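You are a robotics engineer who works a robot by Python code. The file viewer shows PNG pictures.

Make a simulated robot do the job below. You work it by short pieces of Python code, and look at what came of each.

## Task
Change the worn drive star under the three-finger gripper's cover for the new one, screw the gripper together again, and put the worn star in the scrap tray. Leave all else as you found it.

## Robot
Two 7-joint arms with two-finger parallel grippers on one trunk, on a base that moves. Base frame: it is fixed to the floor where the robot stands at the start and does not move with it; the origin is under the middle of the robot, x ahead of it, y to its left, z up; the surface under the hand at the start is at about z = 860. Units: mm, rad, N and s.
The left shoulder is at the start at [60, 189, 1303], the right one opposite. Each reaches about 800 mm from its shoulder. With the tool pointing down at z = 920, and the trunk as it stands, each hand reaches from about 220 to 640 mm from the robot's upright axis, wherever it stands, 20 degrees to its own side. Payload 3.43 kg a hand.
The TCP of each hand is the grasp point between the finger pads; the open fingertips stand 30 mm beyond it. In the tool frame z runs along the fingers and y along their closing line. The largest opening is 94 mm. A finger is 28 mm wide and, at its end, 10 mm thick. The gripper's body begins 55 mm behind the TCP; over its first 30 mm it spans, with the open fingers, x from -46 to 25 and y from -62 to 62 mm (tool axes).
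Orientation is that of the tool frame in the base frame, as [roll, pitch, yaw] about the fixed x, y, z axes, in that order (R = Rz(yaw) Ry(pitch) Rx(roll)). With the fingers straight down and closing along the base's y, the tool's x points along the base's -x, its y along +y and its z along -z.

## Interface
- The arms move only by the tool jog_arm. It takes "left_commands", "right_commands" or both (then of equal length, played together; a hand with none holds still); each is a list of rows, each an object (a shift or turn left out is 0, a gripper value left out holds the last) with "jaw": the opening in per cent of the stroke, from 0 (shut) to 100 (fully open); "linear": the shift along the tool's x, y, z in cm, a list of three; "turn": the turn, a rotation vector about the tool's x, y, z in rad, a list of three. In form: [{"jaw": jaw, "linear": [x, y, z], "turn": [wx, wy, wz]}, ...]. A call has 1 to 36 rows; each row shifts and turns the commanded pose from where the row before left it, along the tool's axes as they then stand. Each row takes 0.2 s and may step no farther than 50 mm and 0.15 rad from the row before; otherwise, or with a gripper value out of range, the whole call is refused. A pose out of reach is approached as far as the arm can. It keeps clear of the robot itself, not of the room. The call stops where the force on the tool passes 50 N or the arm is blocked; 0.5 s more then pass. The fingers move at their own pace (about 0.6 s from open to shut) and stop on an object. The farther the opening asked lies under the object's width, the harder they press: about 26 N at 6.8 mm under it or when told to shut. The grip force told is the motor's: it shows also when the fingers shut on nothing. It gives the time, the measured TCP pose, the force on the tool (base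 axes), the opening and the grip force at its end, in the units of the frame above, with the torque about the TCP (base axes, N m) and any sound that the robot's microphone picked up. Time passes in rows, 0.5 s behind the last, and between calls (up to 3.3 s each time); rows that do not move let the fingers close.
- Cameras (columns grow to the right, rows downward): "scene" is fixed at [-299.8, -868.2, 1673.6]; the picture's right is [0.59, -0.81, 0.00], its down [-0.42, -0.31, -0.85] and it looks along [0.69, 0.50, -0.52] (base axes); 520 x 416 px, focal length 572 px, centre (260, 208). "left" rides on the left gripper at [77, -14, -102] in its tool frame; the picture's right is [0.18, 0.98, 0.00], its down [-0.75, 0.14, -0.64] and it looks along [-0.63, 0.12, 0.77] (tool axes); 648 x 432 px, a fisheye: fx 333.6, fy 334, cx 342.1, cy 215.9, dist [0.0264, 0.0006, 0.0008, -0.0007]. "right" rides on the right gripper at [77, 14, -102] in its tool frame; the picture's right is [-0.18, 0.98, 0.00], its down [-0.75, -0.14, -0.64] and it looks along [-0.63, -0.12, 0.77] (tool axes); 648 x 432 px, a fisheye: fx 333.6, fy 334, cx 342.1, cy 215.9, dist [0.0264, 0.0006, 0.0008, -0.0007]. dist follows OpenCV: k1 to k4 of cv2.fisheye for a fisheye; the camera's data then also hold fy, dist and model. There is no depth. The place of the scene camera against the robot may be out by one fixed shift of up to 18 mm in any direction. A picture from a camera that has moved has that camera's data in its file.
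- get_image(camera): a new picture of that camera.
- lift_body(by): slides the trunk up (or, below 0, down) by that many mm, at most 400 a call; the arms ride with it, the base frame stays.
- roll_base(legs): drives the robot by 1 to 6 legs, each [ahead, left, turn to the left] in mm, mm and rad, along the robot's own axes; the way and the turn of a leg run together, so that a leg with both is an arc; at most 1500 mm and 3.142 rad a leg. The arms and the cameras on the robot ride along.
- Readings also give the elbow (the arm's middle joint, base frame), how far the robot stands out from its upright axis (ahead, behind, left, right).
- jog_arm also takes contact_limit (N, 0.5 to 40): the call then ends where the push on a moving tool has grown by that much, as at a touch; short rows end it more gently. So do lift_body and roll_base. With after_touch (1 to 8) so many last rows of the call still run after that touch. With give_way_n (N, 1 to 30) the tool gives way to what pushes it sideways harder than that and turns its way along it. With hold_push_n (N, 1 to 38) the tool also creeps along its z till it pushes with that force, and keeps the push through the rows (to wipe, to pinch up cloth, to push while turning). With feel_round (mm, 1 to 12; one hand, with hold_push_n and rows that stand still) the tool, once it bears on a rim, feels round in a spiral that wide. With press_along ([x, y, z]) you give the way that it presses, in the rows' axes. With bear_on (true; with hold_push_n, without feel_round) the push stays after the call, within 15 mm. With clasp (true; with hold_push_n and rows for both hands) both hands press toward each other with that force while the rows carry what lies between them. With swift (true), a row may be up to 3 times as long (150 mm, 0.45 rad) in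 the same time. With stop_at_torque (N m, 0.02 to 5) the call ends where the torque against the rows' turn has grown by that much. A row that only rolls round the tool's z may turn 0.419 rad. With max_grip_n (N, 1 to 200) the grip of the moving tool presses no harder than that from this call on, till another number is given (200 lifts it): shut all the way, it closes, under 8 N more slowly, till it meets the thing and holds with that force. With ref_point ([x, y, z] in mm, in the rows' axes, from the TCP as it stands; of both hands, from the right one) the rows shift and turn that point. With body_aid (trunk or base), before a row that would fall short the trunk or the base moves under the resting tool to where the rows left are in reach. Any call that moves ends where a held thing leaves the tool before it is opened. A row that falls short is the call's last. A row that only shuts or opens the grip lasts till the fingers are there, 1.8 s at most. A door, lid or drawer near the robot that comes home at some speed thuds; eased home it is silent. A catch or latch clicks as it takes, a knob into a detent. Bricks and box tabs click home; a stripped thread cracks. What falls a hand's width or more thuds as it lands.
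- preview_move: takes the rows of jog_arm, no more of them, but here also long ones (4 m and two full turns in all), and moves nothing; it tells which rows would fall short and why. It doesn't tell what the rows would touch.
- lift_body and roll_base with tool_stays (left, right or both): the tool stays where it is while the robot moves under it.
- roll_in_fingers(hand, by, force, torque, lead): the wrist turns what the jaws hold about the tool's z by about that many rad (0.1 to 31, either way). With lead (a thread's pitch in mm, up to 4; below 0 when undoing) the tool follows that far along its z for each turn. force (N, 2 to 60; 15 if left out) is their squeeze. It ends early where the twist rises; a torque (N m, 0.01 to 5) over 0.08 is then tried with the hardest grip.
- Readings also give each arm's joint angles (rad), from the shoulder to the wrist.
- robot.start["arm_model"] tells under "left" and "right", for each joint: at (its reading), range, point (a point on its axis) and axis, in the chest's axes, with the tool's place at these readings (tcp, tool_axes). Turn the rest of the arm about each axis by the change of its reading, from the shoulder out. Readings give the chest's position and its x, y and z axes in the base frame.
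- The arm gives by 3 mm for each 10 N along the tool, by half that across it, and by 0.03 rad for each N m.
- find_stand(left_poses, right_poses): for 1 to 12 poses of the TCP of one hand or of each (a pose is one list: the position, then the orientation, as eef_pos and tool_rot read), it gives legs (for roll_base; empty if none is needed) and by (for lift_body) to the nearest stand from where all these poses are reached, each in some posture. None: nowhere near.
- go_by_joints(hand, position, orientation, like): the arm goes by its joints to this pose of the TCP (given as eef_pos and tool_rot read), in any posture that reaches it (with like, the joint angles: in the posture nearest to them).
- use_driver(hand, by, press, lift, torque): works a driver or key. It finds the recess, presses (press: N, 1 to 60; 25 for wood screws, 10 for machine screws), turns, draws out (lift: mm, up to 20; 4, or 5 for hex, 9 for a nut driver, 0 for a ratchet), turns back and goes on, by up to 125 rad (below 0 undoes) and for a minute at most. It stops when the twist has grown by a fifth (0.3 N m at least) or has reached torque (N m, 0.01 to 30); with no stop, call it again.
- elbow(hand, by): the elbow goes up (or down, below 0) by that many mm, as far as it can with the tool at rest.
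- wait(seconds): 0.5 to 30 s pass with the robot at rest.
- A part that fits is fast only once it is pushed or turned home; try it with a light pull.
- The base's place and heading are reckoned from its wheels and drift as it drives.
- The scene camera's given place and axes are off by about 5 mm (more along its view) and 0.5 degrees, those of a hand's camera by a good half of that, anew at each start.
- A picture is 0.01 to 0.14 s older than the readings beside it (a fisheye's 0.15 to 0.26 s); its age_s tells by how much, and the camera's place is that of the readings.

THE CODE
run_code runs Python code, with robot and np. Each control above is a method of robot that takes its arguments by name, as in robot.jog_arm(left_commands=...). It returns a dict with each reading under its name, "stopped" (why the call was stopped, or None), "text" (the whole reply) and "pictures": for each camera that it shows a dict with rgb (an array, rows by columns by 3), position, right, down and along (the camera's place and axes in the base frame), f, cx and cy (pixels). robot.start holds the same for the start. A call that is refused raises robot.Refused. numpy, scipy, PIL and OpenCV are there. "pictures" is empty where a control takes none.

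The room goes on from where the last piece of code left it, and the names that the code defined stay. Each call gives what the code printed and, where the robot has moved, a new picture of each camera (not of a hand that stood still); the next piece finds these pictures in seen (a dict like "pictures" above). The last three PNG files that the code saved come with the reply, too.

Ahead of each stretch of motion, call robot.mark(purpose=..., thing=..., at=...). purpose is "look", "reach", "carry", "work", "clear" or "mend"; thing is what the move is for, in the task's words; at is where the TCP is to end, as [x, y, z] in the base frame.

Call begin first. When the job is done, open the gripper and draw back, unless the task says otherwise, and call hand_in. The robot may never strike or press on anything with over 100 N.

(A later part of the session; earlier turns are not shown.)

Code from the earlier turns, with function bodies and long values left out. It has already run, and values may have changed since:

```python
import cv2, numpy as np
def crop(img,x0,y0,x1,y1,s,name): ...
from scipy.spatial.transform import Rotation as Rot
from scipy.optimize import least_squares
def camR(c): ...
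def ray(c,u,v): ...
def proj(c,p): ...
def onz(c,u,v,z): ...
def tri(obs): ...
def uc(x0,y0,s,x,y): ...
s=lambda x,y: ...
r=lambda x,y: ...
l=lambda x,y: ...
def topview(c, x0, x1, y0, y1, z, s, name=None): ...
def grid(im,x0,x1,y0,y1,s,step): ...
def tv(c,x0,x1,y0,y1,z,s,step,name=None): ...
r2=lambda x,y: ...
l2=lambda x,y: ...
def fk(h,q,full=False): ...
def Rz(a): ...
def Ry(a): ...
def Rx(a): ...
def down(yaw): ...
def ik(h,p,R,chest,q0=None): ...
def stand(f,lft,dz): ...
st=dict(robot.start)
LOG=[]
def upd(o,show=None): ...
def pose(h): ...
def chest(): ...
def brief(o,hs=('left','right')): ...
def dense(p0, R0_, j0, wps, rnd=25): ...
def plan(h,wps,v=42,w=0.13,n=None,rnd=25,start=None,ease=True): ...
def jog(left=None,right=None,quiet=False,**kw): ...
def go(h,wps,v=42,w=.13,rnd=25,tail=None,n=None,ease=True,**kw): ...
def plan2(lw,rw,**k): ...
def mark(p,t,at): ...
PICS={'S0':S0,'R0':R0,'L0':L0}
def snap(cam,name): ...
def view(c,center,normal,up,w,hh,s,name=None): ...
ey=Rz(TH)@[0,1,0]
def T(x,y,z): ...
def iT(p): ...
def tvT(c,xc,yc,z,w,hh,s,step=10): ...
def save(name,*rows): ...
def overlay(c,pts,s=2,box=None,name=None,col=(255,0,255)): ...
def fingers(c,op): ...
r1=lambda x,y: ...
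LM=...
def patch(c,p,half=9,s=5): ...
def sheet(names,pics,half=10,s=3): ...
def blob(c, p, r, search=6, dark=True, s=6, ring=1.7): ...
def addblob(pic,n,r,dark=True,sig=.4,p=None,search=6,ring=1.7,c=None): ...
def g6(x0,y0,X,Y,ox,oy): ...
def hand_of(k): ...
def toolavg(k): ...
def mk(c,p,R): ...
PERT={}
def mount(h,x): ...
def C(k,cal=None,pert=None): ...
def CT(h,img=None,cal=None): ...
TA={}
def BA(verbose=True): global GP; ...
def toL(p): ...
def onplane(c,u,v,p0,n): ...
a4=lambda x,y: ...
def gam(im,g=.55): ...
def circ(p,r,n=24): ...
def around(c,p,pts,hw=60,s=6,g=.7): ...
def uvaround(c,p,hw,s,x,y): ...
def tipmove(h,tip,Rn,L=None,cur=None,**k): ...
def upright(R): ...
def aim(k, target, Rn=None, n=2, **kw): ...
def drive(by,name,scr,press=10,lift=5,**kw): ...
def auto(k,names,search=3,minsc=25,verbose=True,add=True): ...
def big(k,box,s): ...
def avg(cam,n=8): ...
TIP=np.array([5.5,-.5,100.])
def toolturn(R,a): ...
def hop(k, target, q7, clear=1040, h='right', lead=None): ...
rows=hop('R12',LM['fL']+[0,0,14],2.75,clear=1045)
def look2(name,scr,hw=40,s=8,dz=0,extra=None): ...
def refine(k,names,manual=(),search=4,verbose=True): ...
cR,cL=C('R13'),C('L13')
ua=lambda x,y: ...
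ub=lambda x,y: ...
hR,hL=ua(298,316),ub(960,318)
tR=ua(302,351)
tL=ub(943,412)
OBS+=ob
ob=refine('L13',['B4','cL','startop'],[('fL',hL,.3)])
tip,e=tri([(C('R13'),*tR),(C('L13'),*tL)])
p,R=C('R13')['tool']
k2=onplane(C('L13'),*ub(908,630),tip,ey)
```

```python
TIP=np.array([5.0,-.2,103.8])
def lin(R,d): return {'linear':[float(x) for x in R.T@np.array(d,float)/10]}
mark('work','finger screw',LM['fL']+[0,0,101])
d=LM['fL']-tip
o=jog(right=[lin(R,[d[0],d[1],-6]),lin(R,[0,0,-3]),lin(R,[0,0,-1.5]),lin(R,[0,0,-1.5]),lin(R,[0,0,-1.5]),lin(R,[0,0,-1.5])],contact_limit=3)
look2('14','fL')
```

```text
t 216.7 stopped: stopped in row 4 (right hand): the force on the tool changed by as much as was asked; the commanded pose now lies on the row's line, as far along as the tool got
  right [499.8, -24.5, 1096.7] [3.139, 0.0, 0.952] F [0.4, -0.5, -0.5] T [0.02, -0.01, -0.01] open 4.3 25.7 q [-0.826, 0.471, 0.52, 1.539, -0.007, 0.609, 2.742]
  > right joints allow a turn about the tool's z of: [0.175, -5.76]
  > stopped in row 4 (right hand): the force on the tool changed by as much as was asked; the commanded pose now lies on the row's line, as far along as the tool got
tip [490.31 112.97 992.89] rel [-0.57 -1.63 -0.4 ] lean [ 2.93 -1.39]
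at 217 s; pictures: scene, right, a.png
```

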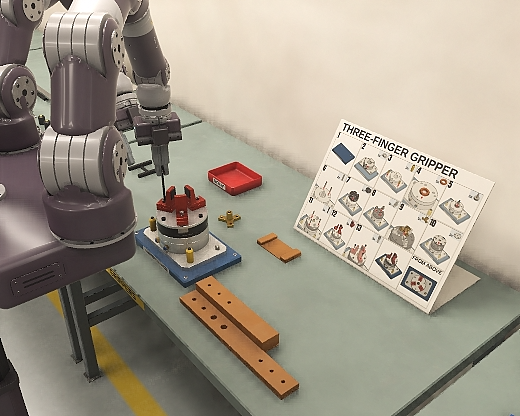

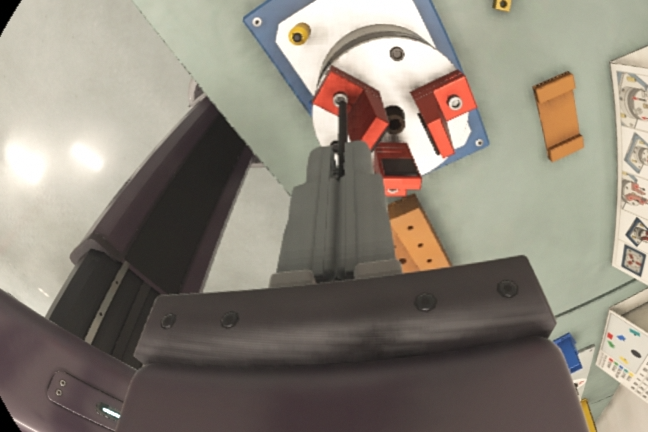

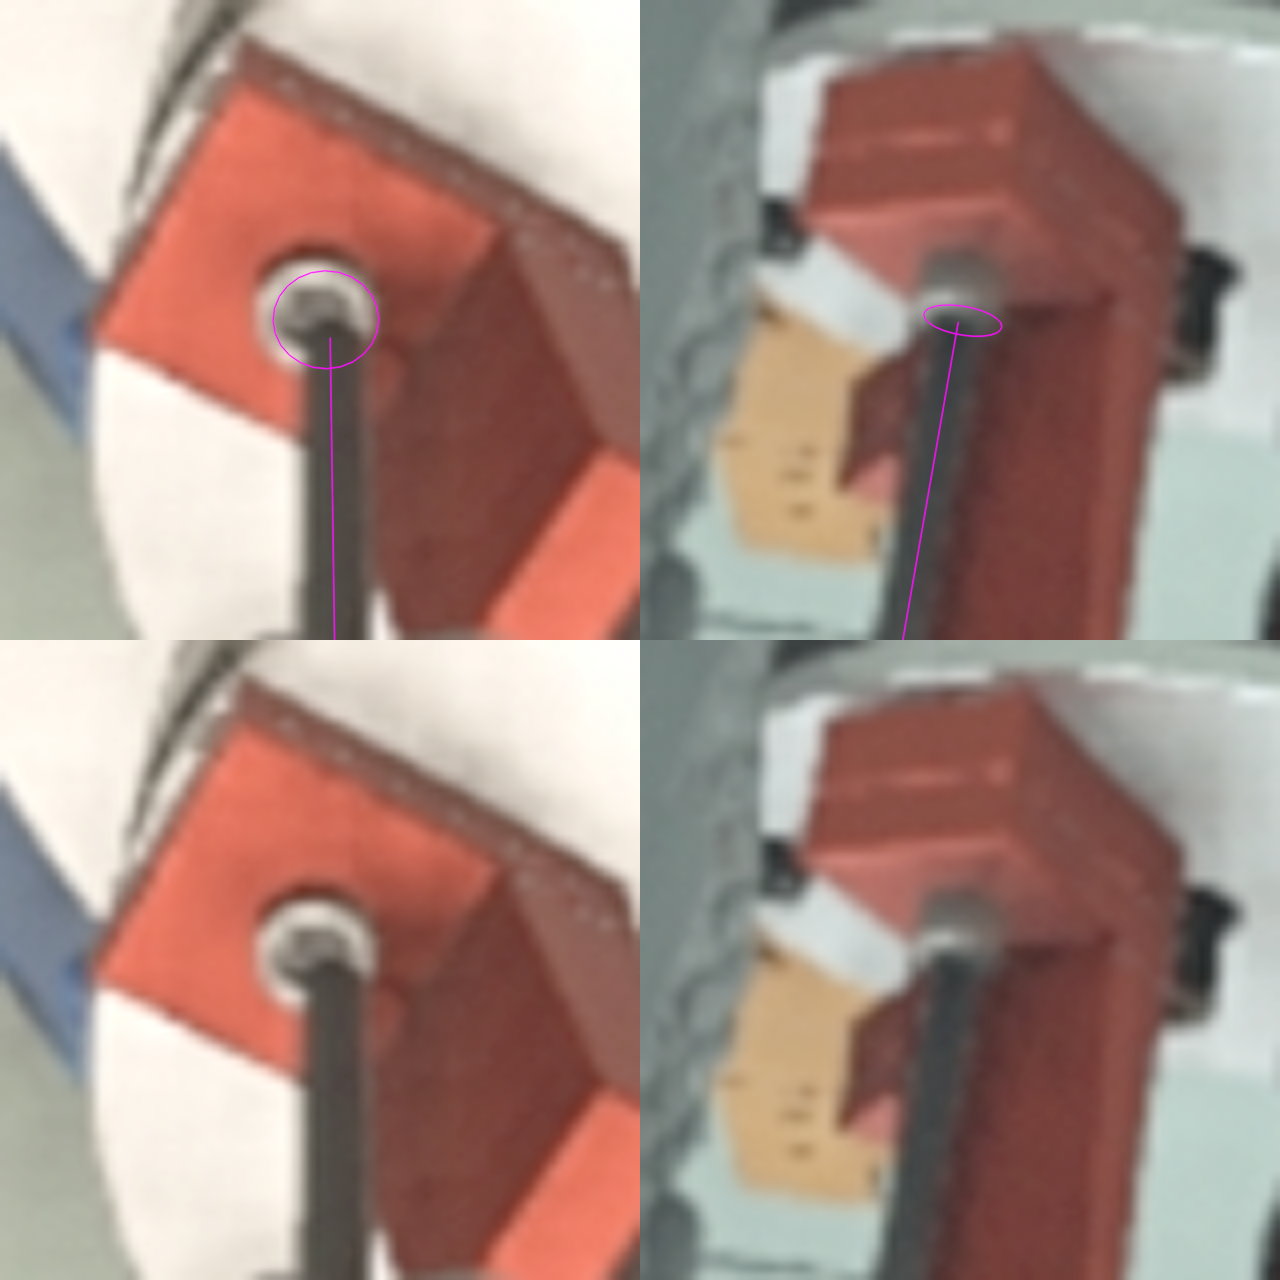

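```python
cR=C('R14'); hR=uvaround(cR,LM['fL'],40,8,316,311)
ob=refine('R14',['B1','B3','nutL','cL','tall1','tall2','tall3'],[('fL',hR,.3)]); OBS+=ob
for e in LOG[-7:]:
    a,b=fk('right',e['right_joint angles']); cRr=np.array(e['chest axes']).T
    print(e['t'],'read',iT(e['right_eef_pos']),'fk',iT(Rz(-.2764)@a+[145,-40.6,1302.5]),'fk+chest',iT(cRr@a+e['chest position']),'chest',e['chest position'],np.round(Rot.from_matrix(cRr).as_rotvec()*1000,1))
for k in('R11','R12','R13','R14'): print(k,iT(C(k)['tool'][0]),iT(C(k)['tool'][0]+C(k)['tool'][1]@TIP-LM['fL']),iT(C(k)['tool'][1][:,2])*1000)
```

```text
R14 B1 [-0.82  0.18] 52 True; R14 B3 [-0.78  1.14] 37 True; R14 nutL [-1.24  0.02] 73 True; R14 cL [-0.26  0.81] 128 True; R14 tall1 [-0.24  1.41] 65 True; R14 tall2 [-0.62  1.3 ] 61 True; R14 tall3 [-0.64  1.59] 63 True; 
R14 pert [ 0.17 -0.7   0.61] [-0.42 -1.04 -0.03] res [[0.0, -0.6], [0.1, -0.0], [0.4, -1.2], [-0.3, 0.1], [-0.1, 0.2], [0.1, -0.1], [0.2, 0.0], [0.0, 0.3]]
23.5 read [ 488.92   39.79 1098.3 ] fk [ 488.88   37.78 1098.98] fk+chest [ 488.68   40.41 1101.08] chest [145.9, -37.8, 1305.2] [  -1.2    1.8 -276.4]
81.2 read [ 489.12   37.15 1100.  ] fk [ 487.97   36.11 1099.12] fk+chest [ 487.48   38.5  1101.33] chest [145.5, -38.0, 1305.2] [  -1.     1.5 -276.4]
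135.5 read [ 489.75   37.53 1106.9 ] fk [ 487.53   36.69 1106.43] fk+chest [ 487.06   39.18 1108.61] chest [145.5, -37.9, 1305.2] [  -1.1    1.5 -276.4]
136.2 read [ 485.02   39.24 1103.5 ] fk [ 484.36   37.83 1103.36] fk+chest [ 483.84   40.17 1105.58] chest [145.4, -38.1, 1305.2] [  -0.9    1.4 -276.3]
212.0 read [ 489.04   39.72 1103.8 ] fk [ 486.57   38.4  1103.69] fk+chest [ 486.1    40.89 1105.89] chest [145.5, -37.9, 1305.2] [  -1.1    1.5 -276.4]
215.4 read [ 488.38  112.75 1107.8 ] fk [ 488.19  110.02 1107.59] fk+chest [ 487.92  112.76 1109.61] chest [145.8, -37.7, 1305.2] [  -1.3    1.7 -276.4]
216.7 read [ 488.45  108.72 1096.7 ] fk [ 487.04  107.03 1096.27] fk+chest [ 486.66  109.72 1098.2 ] chest [145.7, -37.7, 1305.1] [  -1.3    1.7 -276.4]
R11 [ 489.2    37.54 1106.78] [  1.61 -77.62   9.62] [ -15.56    4.05 -999.87]
R12 [ 487.54   39.91 1103.89] [ -0.06 -75.32   6.73] [ -16.3    -1.36 -999.87]
R13 [ 489.18  110.77 1108.17] [ 0.32  0.75 11.07] [   4.65   -1.74 -999.99]
R14 [ 488.83  107.71 1097.31] [-0.11 -2.28  0.21] [   4.04   -1.51 -999.99]
at 217 s; pictures: none, as the robot has not moved
```

```python
p,R=C('R14')['tool']; d=LM['fL']-(p+R@TIP)
o=jog(right=[lin(R,[d[0]*.5,d[1]*.5,1.5]),lin(R,[d[0]*.5,d[1]*.5,0]),{},lin(R,[0,0,-1.5]),lin(R,[0,0,-1.5]),lin(R,[0,0,-1.5]),lin(R,[0,0,-1])],contact_limit=4)
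look2('15','fL')
ob=refine('R15',['B1','B3','nutL','cL','tall1','tall2','tall3']); p,R=C('R15')['tool']; print(iT(p+R@TIP-LM['fL']))
```

```text
t 219.0 stopped: stopped in row 7 (right hand): the force on the tool changed by as much as was asked; the commanded pose now lies on the row's line, as far along as the tool got
  right [501.4, -20.8, 1095.8] [3.139, 0.002, 0.952] F [-0.7, -0.2, 0.4] T [-0.01, 0.1, 0.04] open 4.3 26.3 q [-0.829, 0.482, 0.515, 1.529, -0.007, 0.614, 2.747]
  > right joints allow a turn about the tool's z of: [0.175, -5.76]
  > stopped in row 7 (right hand): the force on the tool changed by as much as was asked; the commanded pose now lies on the row's line, as far along as the tool got
tip [490.74 116.29 992.32] rel [-0.15  1.69 -0.98] lean [ 3.14 -2.34]
R15 B1 [-0.59  0.7 ] 51 True; R15 B3 [-0.52  1.29] 35 True; R15 nutL [-1.11  0.63] 81 True; R15 cL [-0.23  1.2 ] 124 True; R15 tall1 [-0.53  1.73] 76 True; R15 tall2 [-0.16  1.75] 67 True; R15 tall3 [-0.34  1.83] 63 True; 
R15 pert [ 0.16 -0.81  0.4 ] [-1.02 -0.41 -0.27] res [[0.0, -0.3], [-0.0, -0.0], [0.5, -0.8], [-0.2, 0.4], [0.2, 0.1], [-0.0, 0.1], [0.1, 0.1]]
[ 0.29  0.86 -0.58]
at 219 s; pictures: scene, a.png
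```

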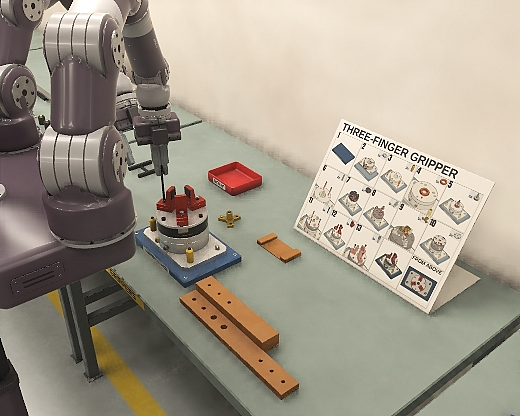

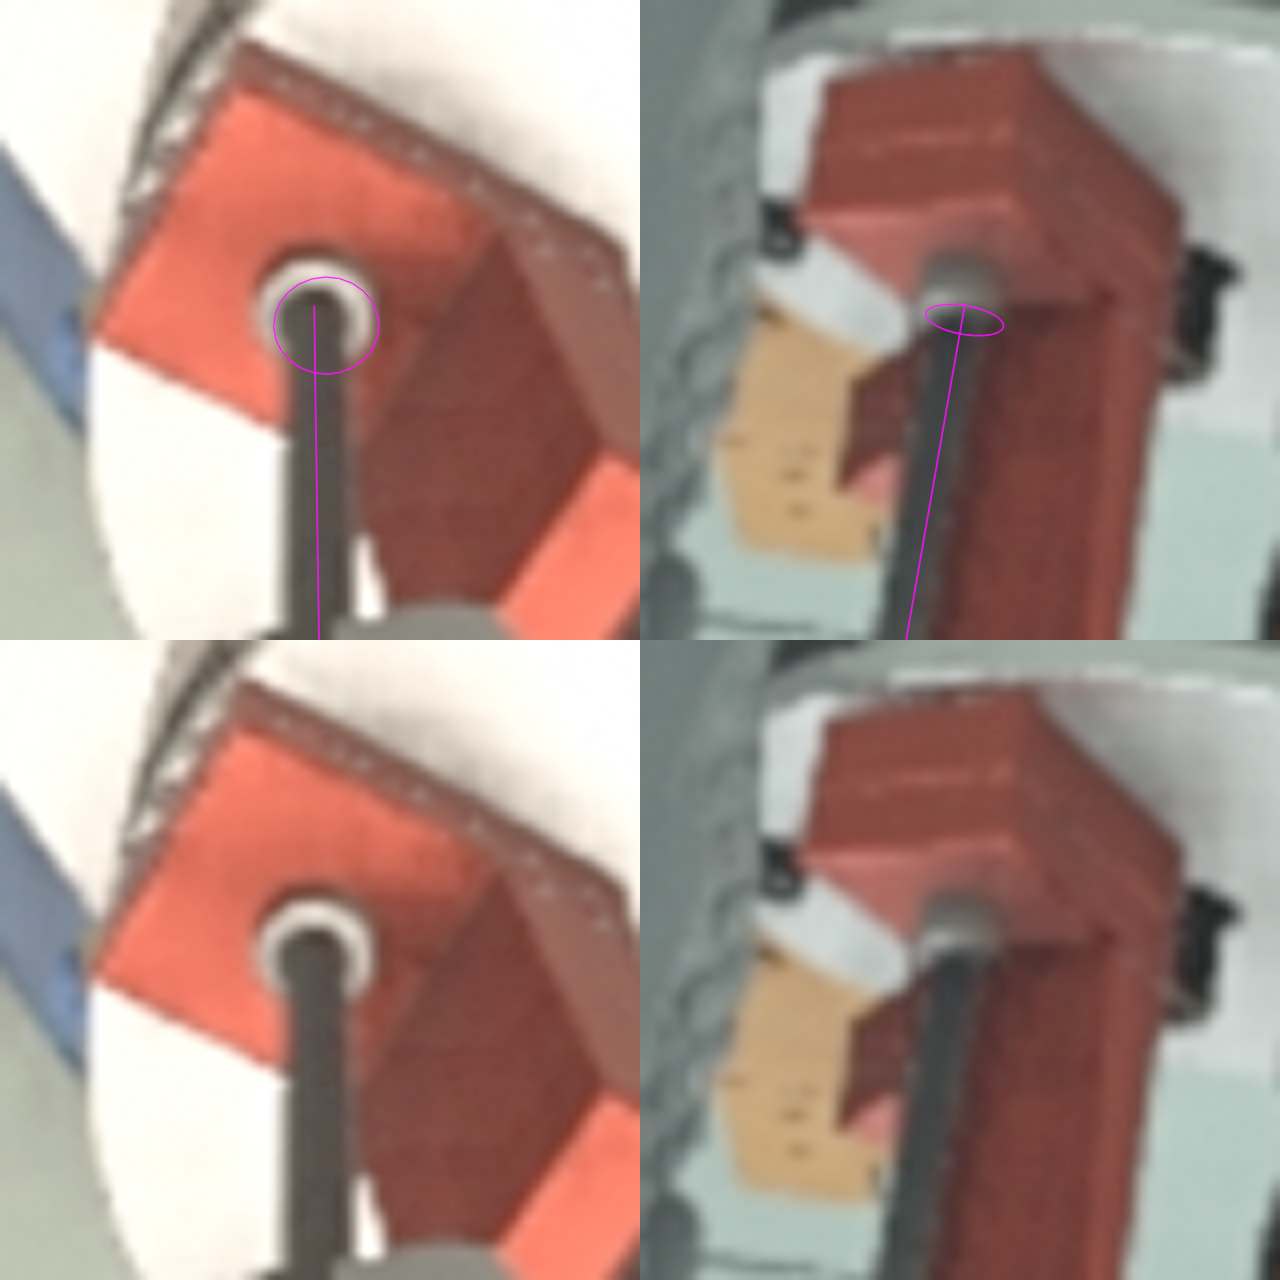

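```python
o=jog(right=[{},{},{}]+[{'turn':[0,0,-.07]}]*18,hold_push_n=5,ref_point=list(TIP),stop_at_torque=.12)
look2('16','fL')
ob=refine('R16',['B1','B3','B4','nutL','cL','tall1','tall2','tall3']); p,R=C('R16')['tool']; print(iT(p+R@TIP-LM['fL']))
```

```text
t 223.6 stopped: None
  right [507.6, -22.0, 1092.9] [3.138, 0.0, 2.212] F [-2.2, 0.4, 3.9] T [0.09, 0.04, 0.02] open 4.3 26.0 q [-0.819, 0.501, 0.511, 1.51, 0.002, 0.614, 1.471]
  > right joints allow a turn about the tool's z of: [1.396, -4.363]
tip [490.37 115.99 988.97] rel [-0.51  1.39 -4.33] lean [2.14 3.74]
R16 B3 [-0.36 -3.73] 2 False; R16 B4 [-1.63  1.54] 34 True; R16 nutL [-1.64 -0.33] 71 True; R16 cL [-0.77  1.24] 132 True; R16 tall1 [ 3.65 -0.14] 68 True; R16 tall2 [3.88 0.14] 71 False; R16 tall3 [ 3.97 -0.18] 59 False; 
R16 pert [ 0.18 -0.48  0.41] [  0.27  -0.15 -13.08] res [[-0.0, 0.1], [1.1, 0.1], [-0.0, 0.4], [-0.7, -0.7]]
[-0.17  1.06 -3.92]
at 224 s; pictures: scene, right, a.png
```

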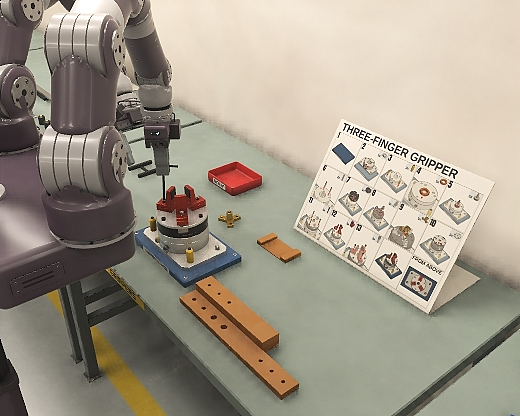

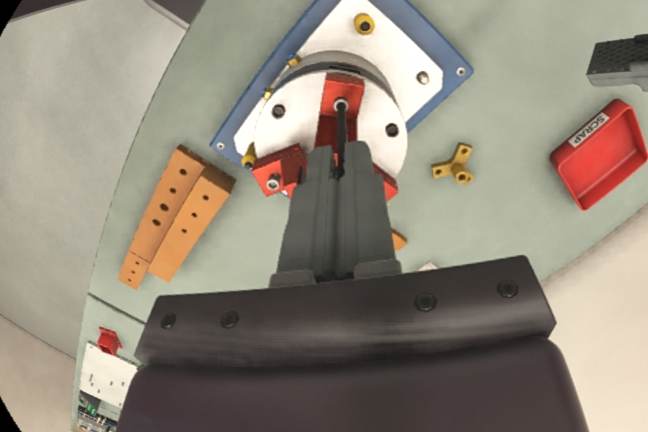

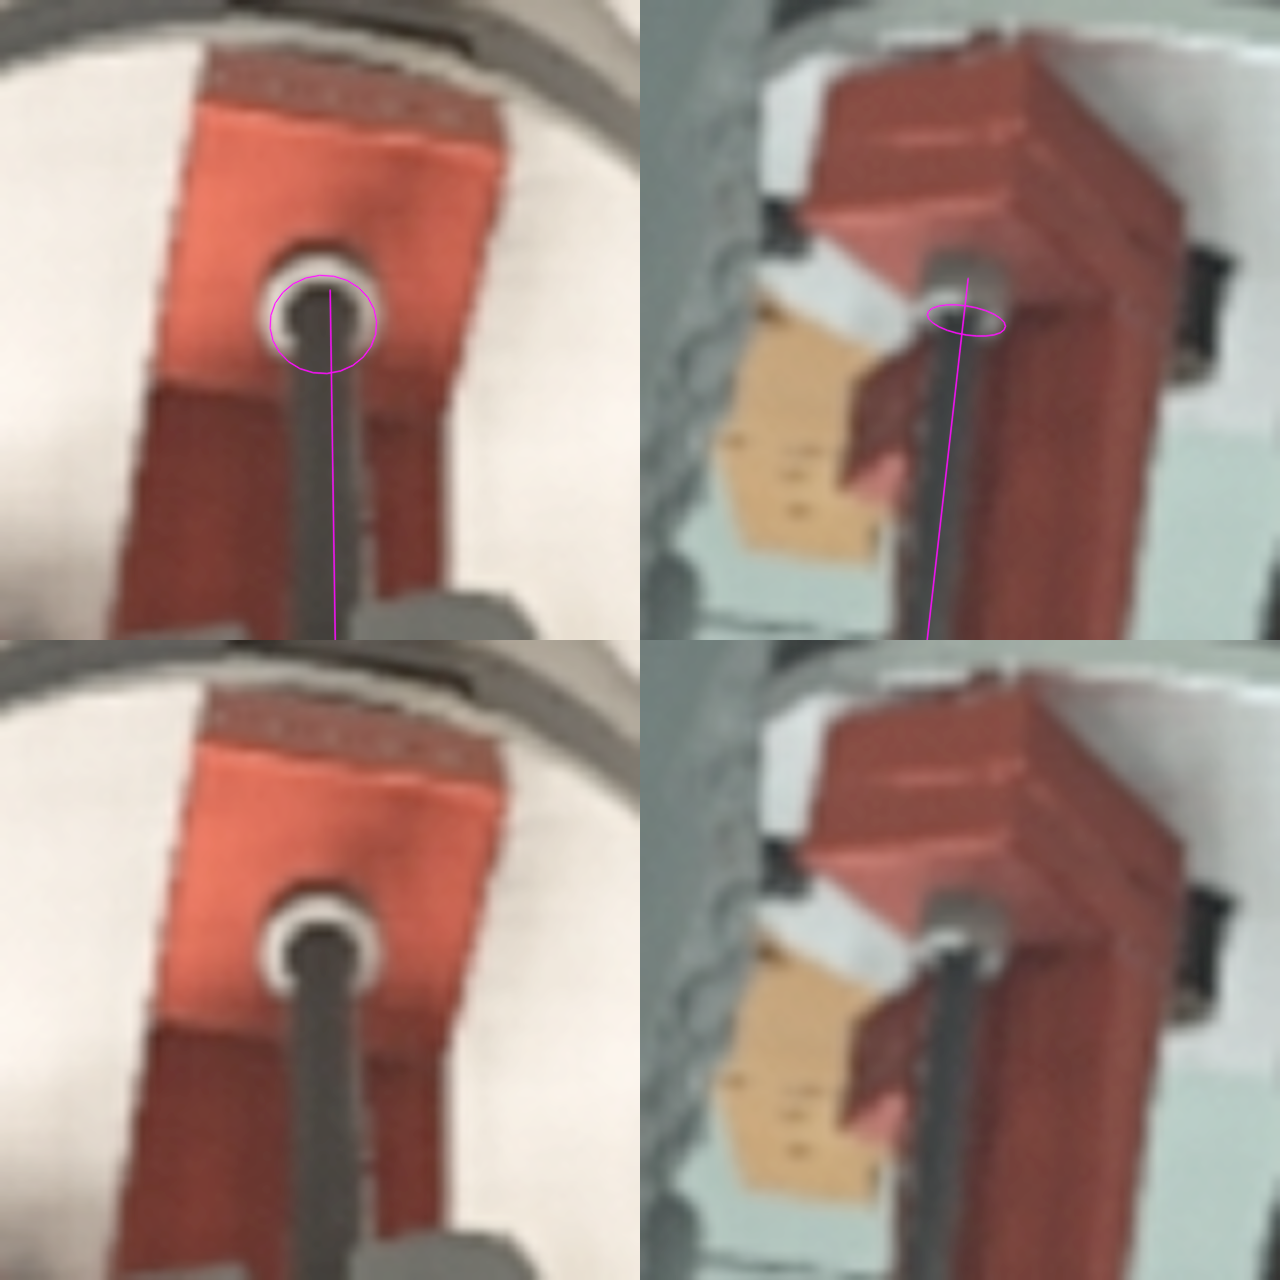

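```python
c_=snap('right','R16b'); print(c_['age_s'],c_['position']-PICS['R16']['position'])
ob=refine('R16b',['B4','nutL','cL','tall1','tall2','tall3'])
p,R=C('R16b')['tool']; print('screw in tool',R.T@(LM['fL']-p))
mark('mend','hex key',p+R@[5,0,0])
o=jog(right=[{'linear':[.2,0,0]},{'linear':[.2,0,0]},{'linear':[.2,0,0]},{},{},{}]); print('F tool',R.T@st['right_contact_force'],'T tool',R.T@st['right_wrist_torque'])
look2('17','fL')
ob=refine('R17',['B4','nutL','cL','tall1','tall2','tall3']); p,R=C('R17')['tool']; print('screw in tool',R.T@(LM['fL']-p))
```

```text
0.196 [0. 0. 0.]
R16b B4 [-1.63  1.53] 38 True; R16b nutL [-1.64 -0.33] 78 True; R16b cL [-0.7   1.24] 141 True; R16b tall1 [ 3.65 -0.14] 74 True; R16b tall2 [3.87 0.16] 77 False; R16b tall3 [ 3.97 -0.18] 65 False; 
R16b pert [ 0.14 -0.48  0.39] [  0.27  -0.18 -13.11] res [[0.0, 0.2], [1.1, 0.1], [-0.0, 0.3], [-0.6, -0.7]]
screw in tool [ 4.19 -0.88 99.86]
t 224.9 stopped: None
  right [505.5, -17.3, 1093.0] [3.138, 0.009, 2.21] F [1.2, -3.2, 5.2] T [-0.27, -0.07, 0.0] open 4.3 26.1 q [-0.834, 0.499, 0.511, 1.511, -0.014, 0.614, 1.499]
  > right joints allow a turn about the tool's z of: [1.396, -4.363]
F tool [-3.29 -0.88 -5.21] T tool [ 0.1  -0.26 -0.  ]
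tip [488.32 119.23 988.91] rel [-2.56  4.63 -4.38] lean [ 8.68 -2.  ]
R17 B4 [-0.28  1.46] 34 True; R17 nutL [-0.74  1.21] 66 True; R17 cL [-0.51  1.77] 138 True; R17 tall1 [-1.02  2.48] 72 True; R17 tall2 [-1.    2.51] 68 True; R17 tall3 [-0.97  3.17] 64 True; 
R17 pert [ 0.04 -1.37  0.43] [-1.52  0.19  1.18] res [[-0.1, -0.2], [0.6, -0.1], [-0.3, 0.1], [0.1, 0.2], [0.1, 0.1], [-0.1, 0.2]]
screw in tool [ 1.33 -1.36 99.87]
at 225 s; pictures: scene, right, a.png
```

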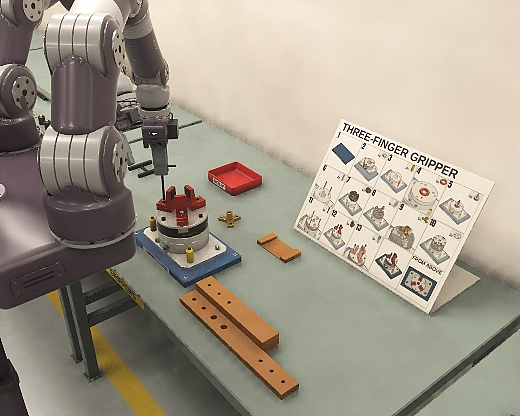

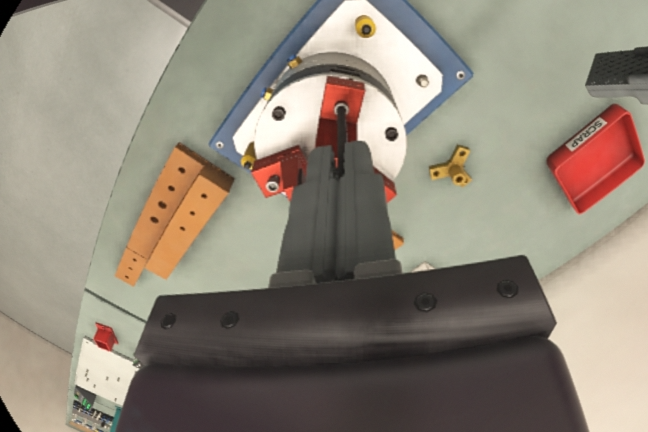

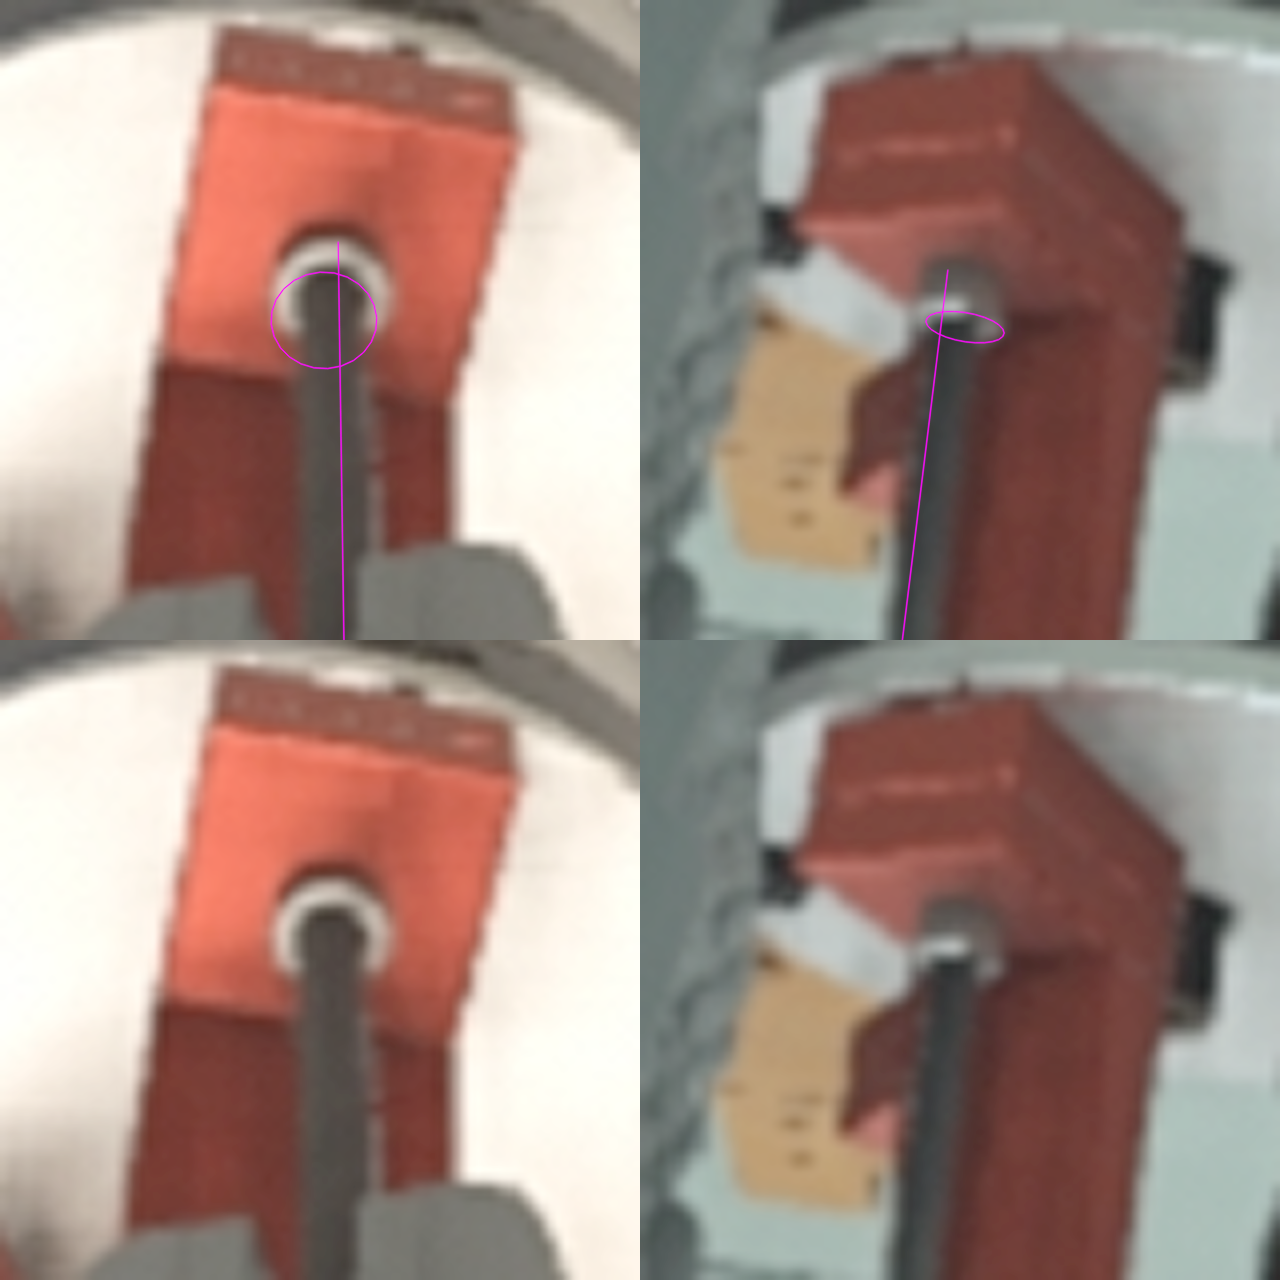

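```python
o=jog(right=[{'linear':[.15,0,0]},{},{'linear':[-.25,-.06,0]},{},{},{}]); p,R=pose('right'); print('F tool',R.T@st['right_contact_force'],'T tool',R.T@st['right_wrist_torque'])
look2('18','fL')
ob=refine('R18',['B4','nutL','cL','tall1','tall2','tall3']); p,R=C('R18')['tool']; print('screw in tool',R.T@(LM['fL']-p),'lean',iT(R[:,2])*1000)
```

```text
t 226.2 stopped: None
  right [505.0, -17.1, 1093.1] [3.137, -0.001, 2.212] F [-1.5, -0.4, 4.4] T [0.08, 0.09, 0.0] open 4.3 25.5 q [-0.829, 0.497, 0.513, 1.511, 0.003, 0.613, 1.478]
  > right joints allow a turn about the tool's z of: [1.396, -4.363]
F tool [ 0.58 -1.42 -4.41] T tool [0.02 0.12 0.  ]
tip [487.15 119.27 990.14] rel [-3.73  4.67 -3.16] lean [1.86 4.95]
R18 B4 [0.25 0.82] 37 True; R18 nutL [-0.51  0.61] 65 True; R18 cL [0.14 0.76] 136 True; R18 tall1 [-0.63  0.78] 67 True; R18 tall2 [-0.15  0.89] 65 True; R18 tall3 [-0.02  0.82] 62 True; 
R18 pert [-0.09 -0.65 -0.17] [-0.62  0.18  0.36] res [[-0.2, -0.1], [0.6, 0.3], [-0.2, -0.0], [0.3, 0.2], [-0.0, 0.0], [-0.1, -0.1]]
screw in tool [ -0.31  -1.06 100.46] lean [   1.86    4.3  -999.99]
at 226 s; pictures: scene, a.png
```

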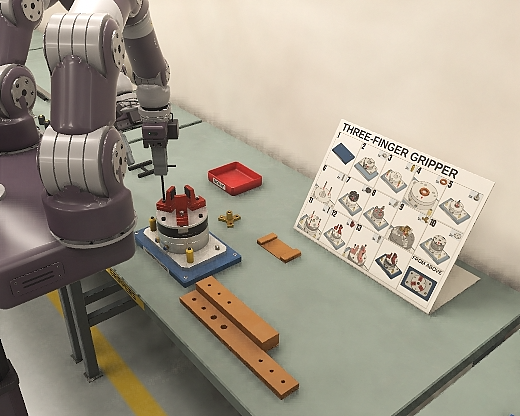

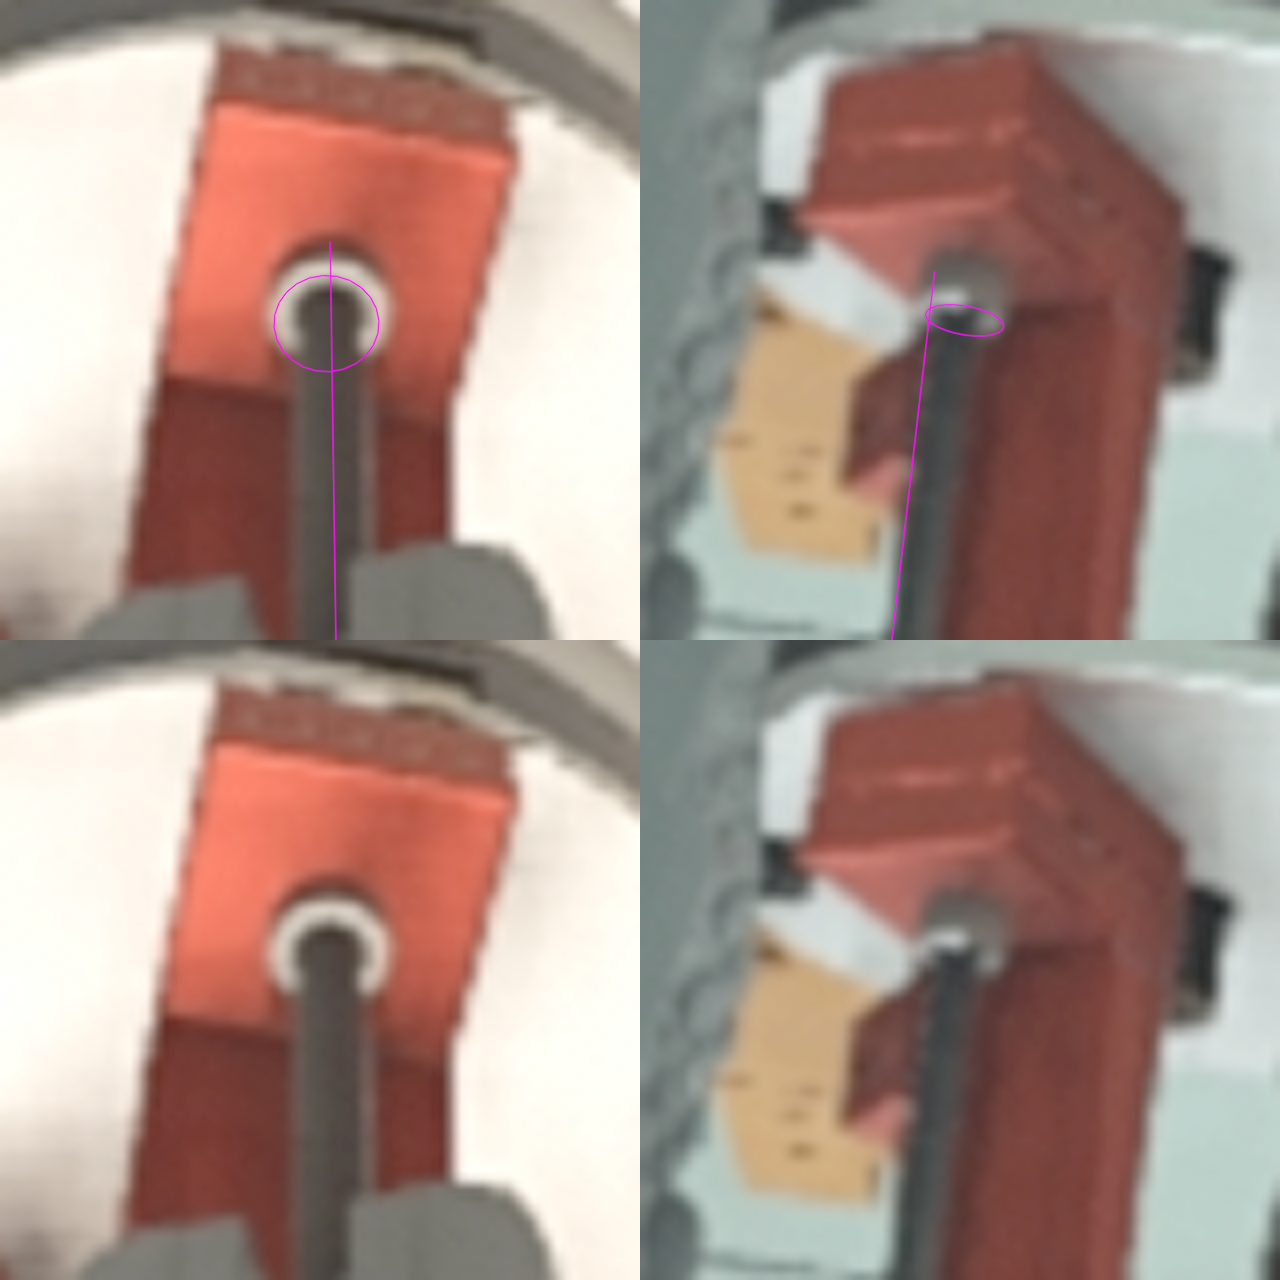

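```python
TIP=np.array([-.3,-.4,103.8])
def ft(h='right'):
    p,R=pose(h); F=R.T@st[h+'_contact_force']; Tq=R.T@st[h+'_wrist_torque']; print('   F tool',F,'T tool',Tq,'q7',st[h+'_joint angles'][6],'z',p[2],'open',st[h+'_opening'])
mark('work','finger screw',pose('right')[0])
o=jog(right=[{'linear':[-.05,0,0],'turn':[0,0,-.08]}]+[{'turn':[0,0,-.1]}]*4+[{'turn':[0,0,-.33]}]*11,hold_push_n=4,stop_at_torque=.2); ft()
look2('19','fL')
```

```text
t 229.9 stopped: None
  right [504.1, -19.9, 1093.9] [-3.14, -0.005, 0.041] F [-1.8, 0.6, 5.1] T [0.02, 0.14, -0.02] open 4.3 26.0 q [-0.831, 0.494, 0.513, 1.517, -0.005, 0.611, -2.623]
  > right joints allow a turn about the tool's z of: [5.585, -0.349]
   F tool [-1.75 -0.68 -5.11] T tool [ 0.03 -0.14  0.02] q7 -2.623 z 1093.9 open 4.3
tip [490.51 114.76 990.35] rel [-0.37  0.16 -2.94] lean [5.19 2.54]
at 230 s; pictures: scene, right, a.png
```

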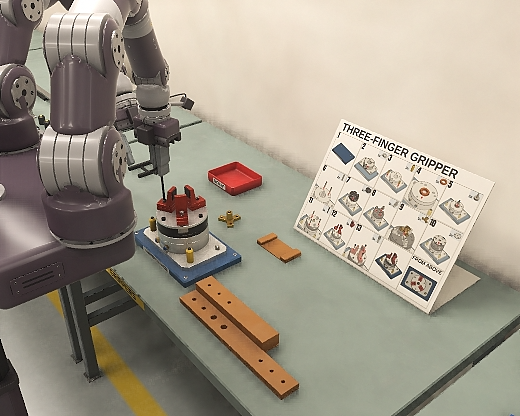

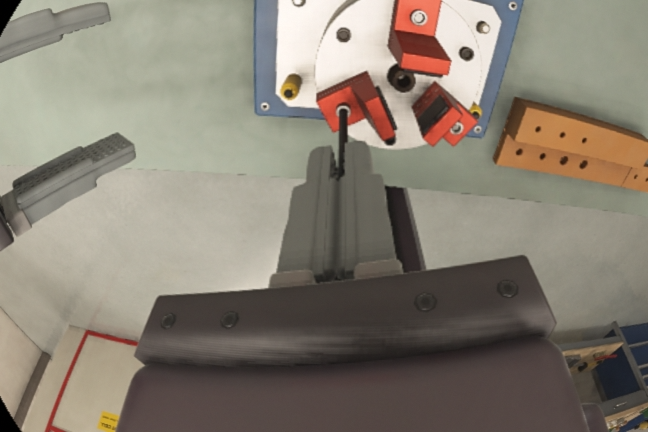

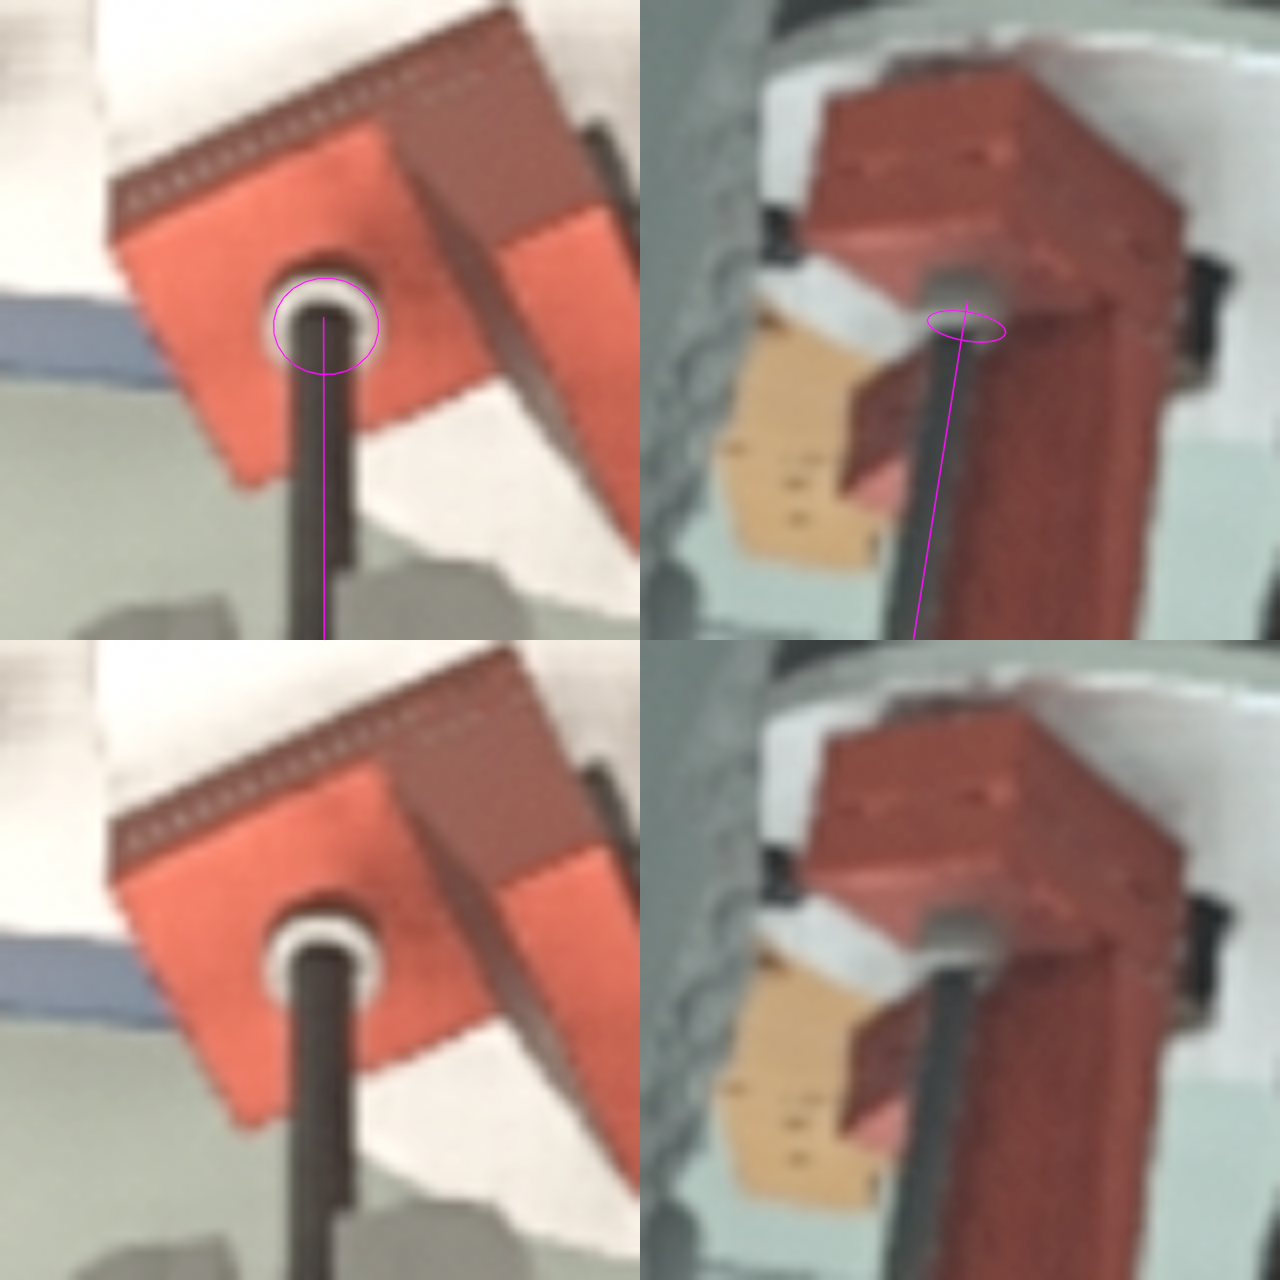

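```python
def tipforce():
    p,R=pose('right'); Tq=R.T@st['right_wrist_torque']; F=R.T@st['right_contact_force']
    return np.array([Tq[1]/.104,-Tq[0]/.104,F[2]])
def rewind(sgn,flats=5,up=6.5,dn=4.0,gain=.35):
    # sgn: -1 while undoing, +1 while tightening
    f=tipforce(); c=np.clip(f[:2]*gain,-1,1); a=-sgn*(flats*np.pi/3+.05); n=int(np.ceil(abs(a)/.41))
    rows=[{'linear':[float(c[0]/10),float(c[1]/10),-up/10]},{}]+[{'turn':[0,0,a/n]}]*n+[{},{'linear':[0,0,dn/20]},{'linear':[0,0,dn/20]},{},{}]
    o=jog(right=rows,quiet=True); f=tipforce(); print('  set in: tip force',f,'z',st['right_eef_pos'][2],'q7',st['right_joint angles'][6],o['stopped'])
    return f
def stroke(sgn,ang=None,push=4,slow=0,tq=.25):
    q7=st['right_joint angles'][6]
    if ang is None: ang=2.75-sgn*q7
    rows=[{'turn':[0,0,sgn*.12]}]*slow; rest=ang-.12*slow
    if rest>0: n=int(np.ceil(rest/.38)); rows+=[{'turn':[0,0,sgn*rest/n]}]*n
    o=jog(right=rows+[{}],hold_push_n=push,stop_at_torque=tq,quiet=True); p,R=pose('right')
    print('  stroke',round(st['right_joint angles'][6]-q7,2),'tip force',tipforce(),'Tz',round((R.T@st['right_wrist_torque'])[2],3),'z',p[2],'open',st['right_opening'],o['stopped'],[l_ for l_ in o['text'].split('\n') if 'sound' in l_ or 'heard' in l_])
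    return o
f=rewind(-1)
look2('20','fL')
```

```text
set in: tip force [ 0.73 -0.09  0.5 ] z 1095.0 q7 2.655 None
tip [490.97 114.68 991.48] rel [ 0.09  0.08 -1.82] lean [3.52 4.16]
at 234 s; pictures: scene, right, a.png
```

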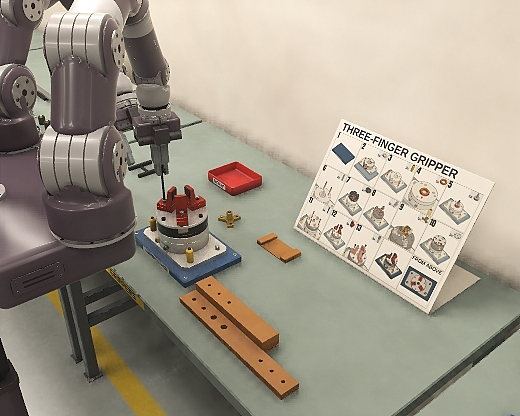

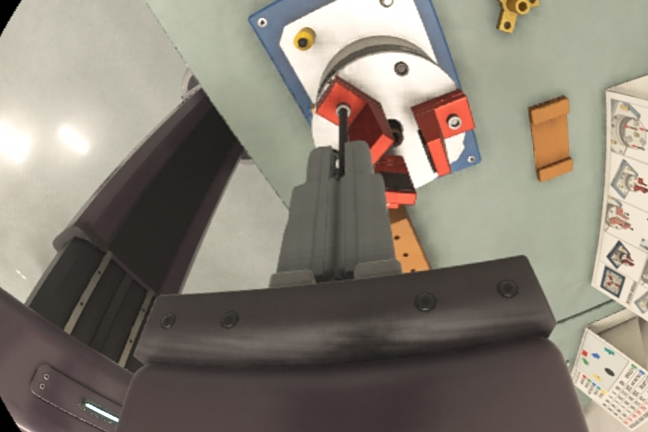

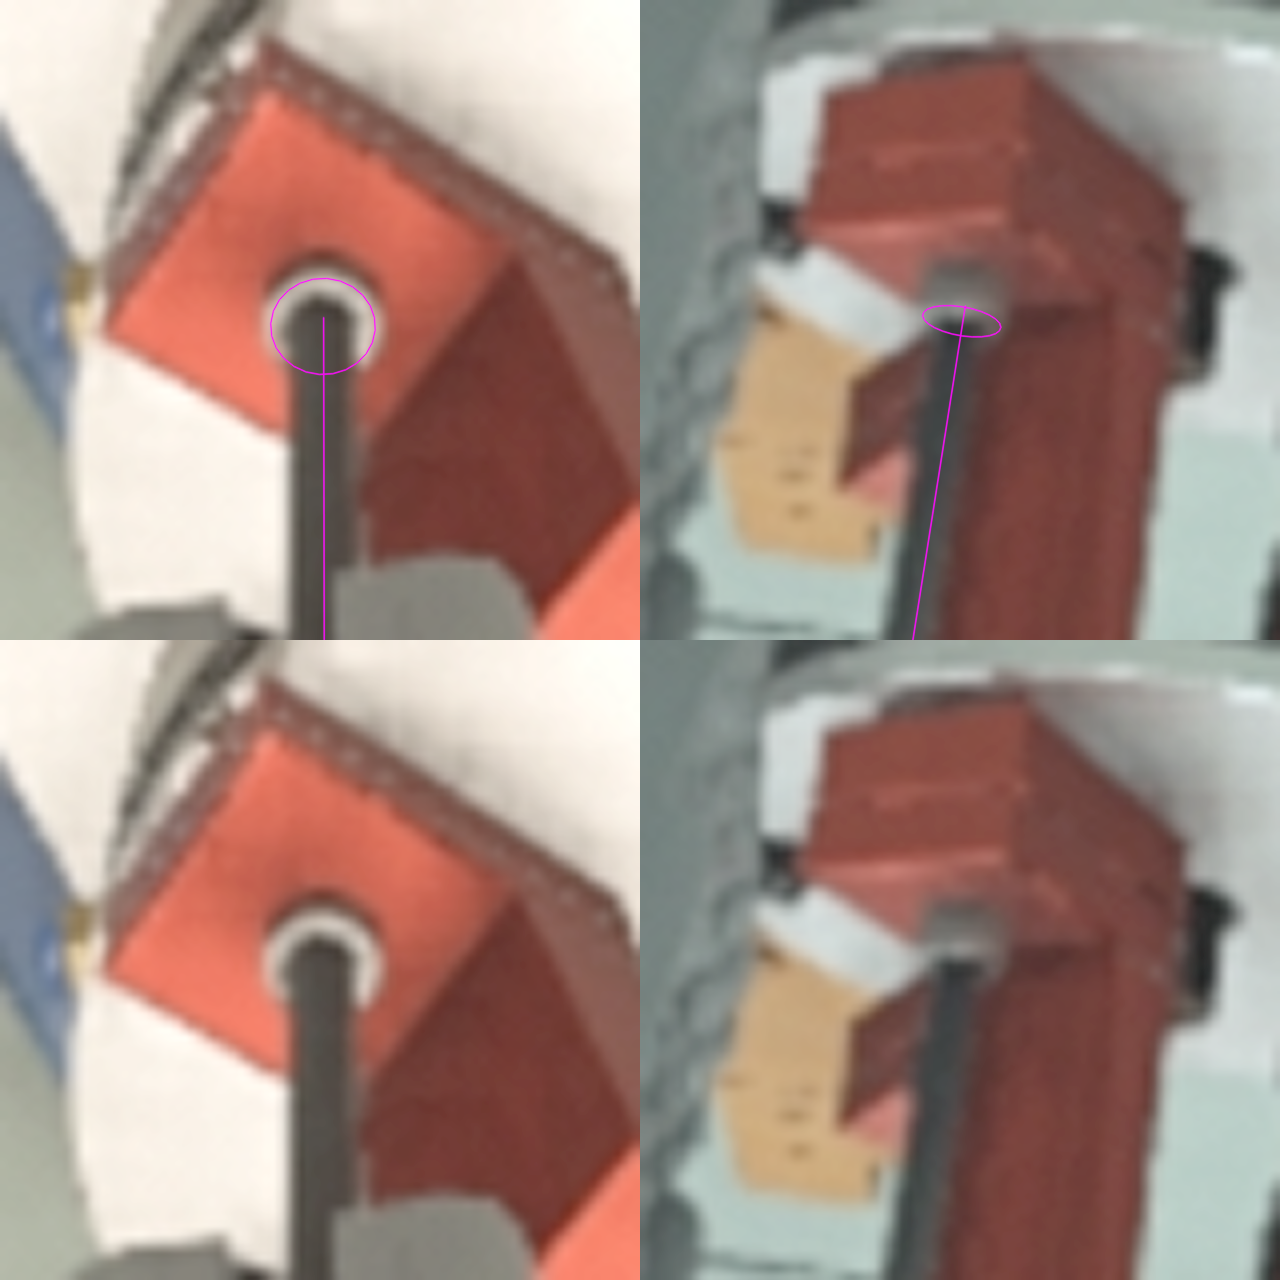

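```python
names=[]
for i in range(3):
    stroke(-1); k='L21_%d'%i; snap('left',k); names.append(k)
    if i<2:
        f=rewind(-1)
        if f[2]<-3: print('not in'); break
save('a.png',[around(C(k),LM['fL'],[circ(LM['fL'],4.25)],22,7) for k in ['L18','L20']+names[:2]],[around(C(k),LM['fL'],[circ(LM['fL'],4.25)],22,7) for k in names[2:]])
```

```text
stroke -5.41 tip force [-0.62 -0.98 -2.4 ] Tz 0.001 z 1094.8 open 4.3 None []
  set in: tip force [0.34 0.06 0.8 ] z 1095.2 q7 2.541 None
  stroke -5.29 tip force [-1.22  0.29 -3.9 ] Tz 0.02 z 1095.8 open 4.3 None []
  set in: tip force [ 0.76  0.3  -0.29] z 1097.8 q7 2.543 None
  stroke -5.3 tip force [ 0.96  0.07 -5.09] Tz -0.05 z 1096.7 open 4.3 None []
at 252 s; pictures: scene, right, a.png
```

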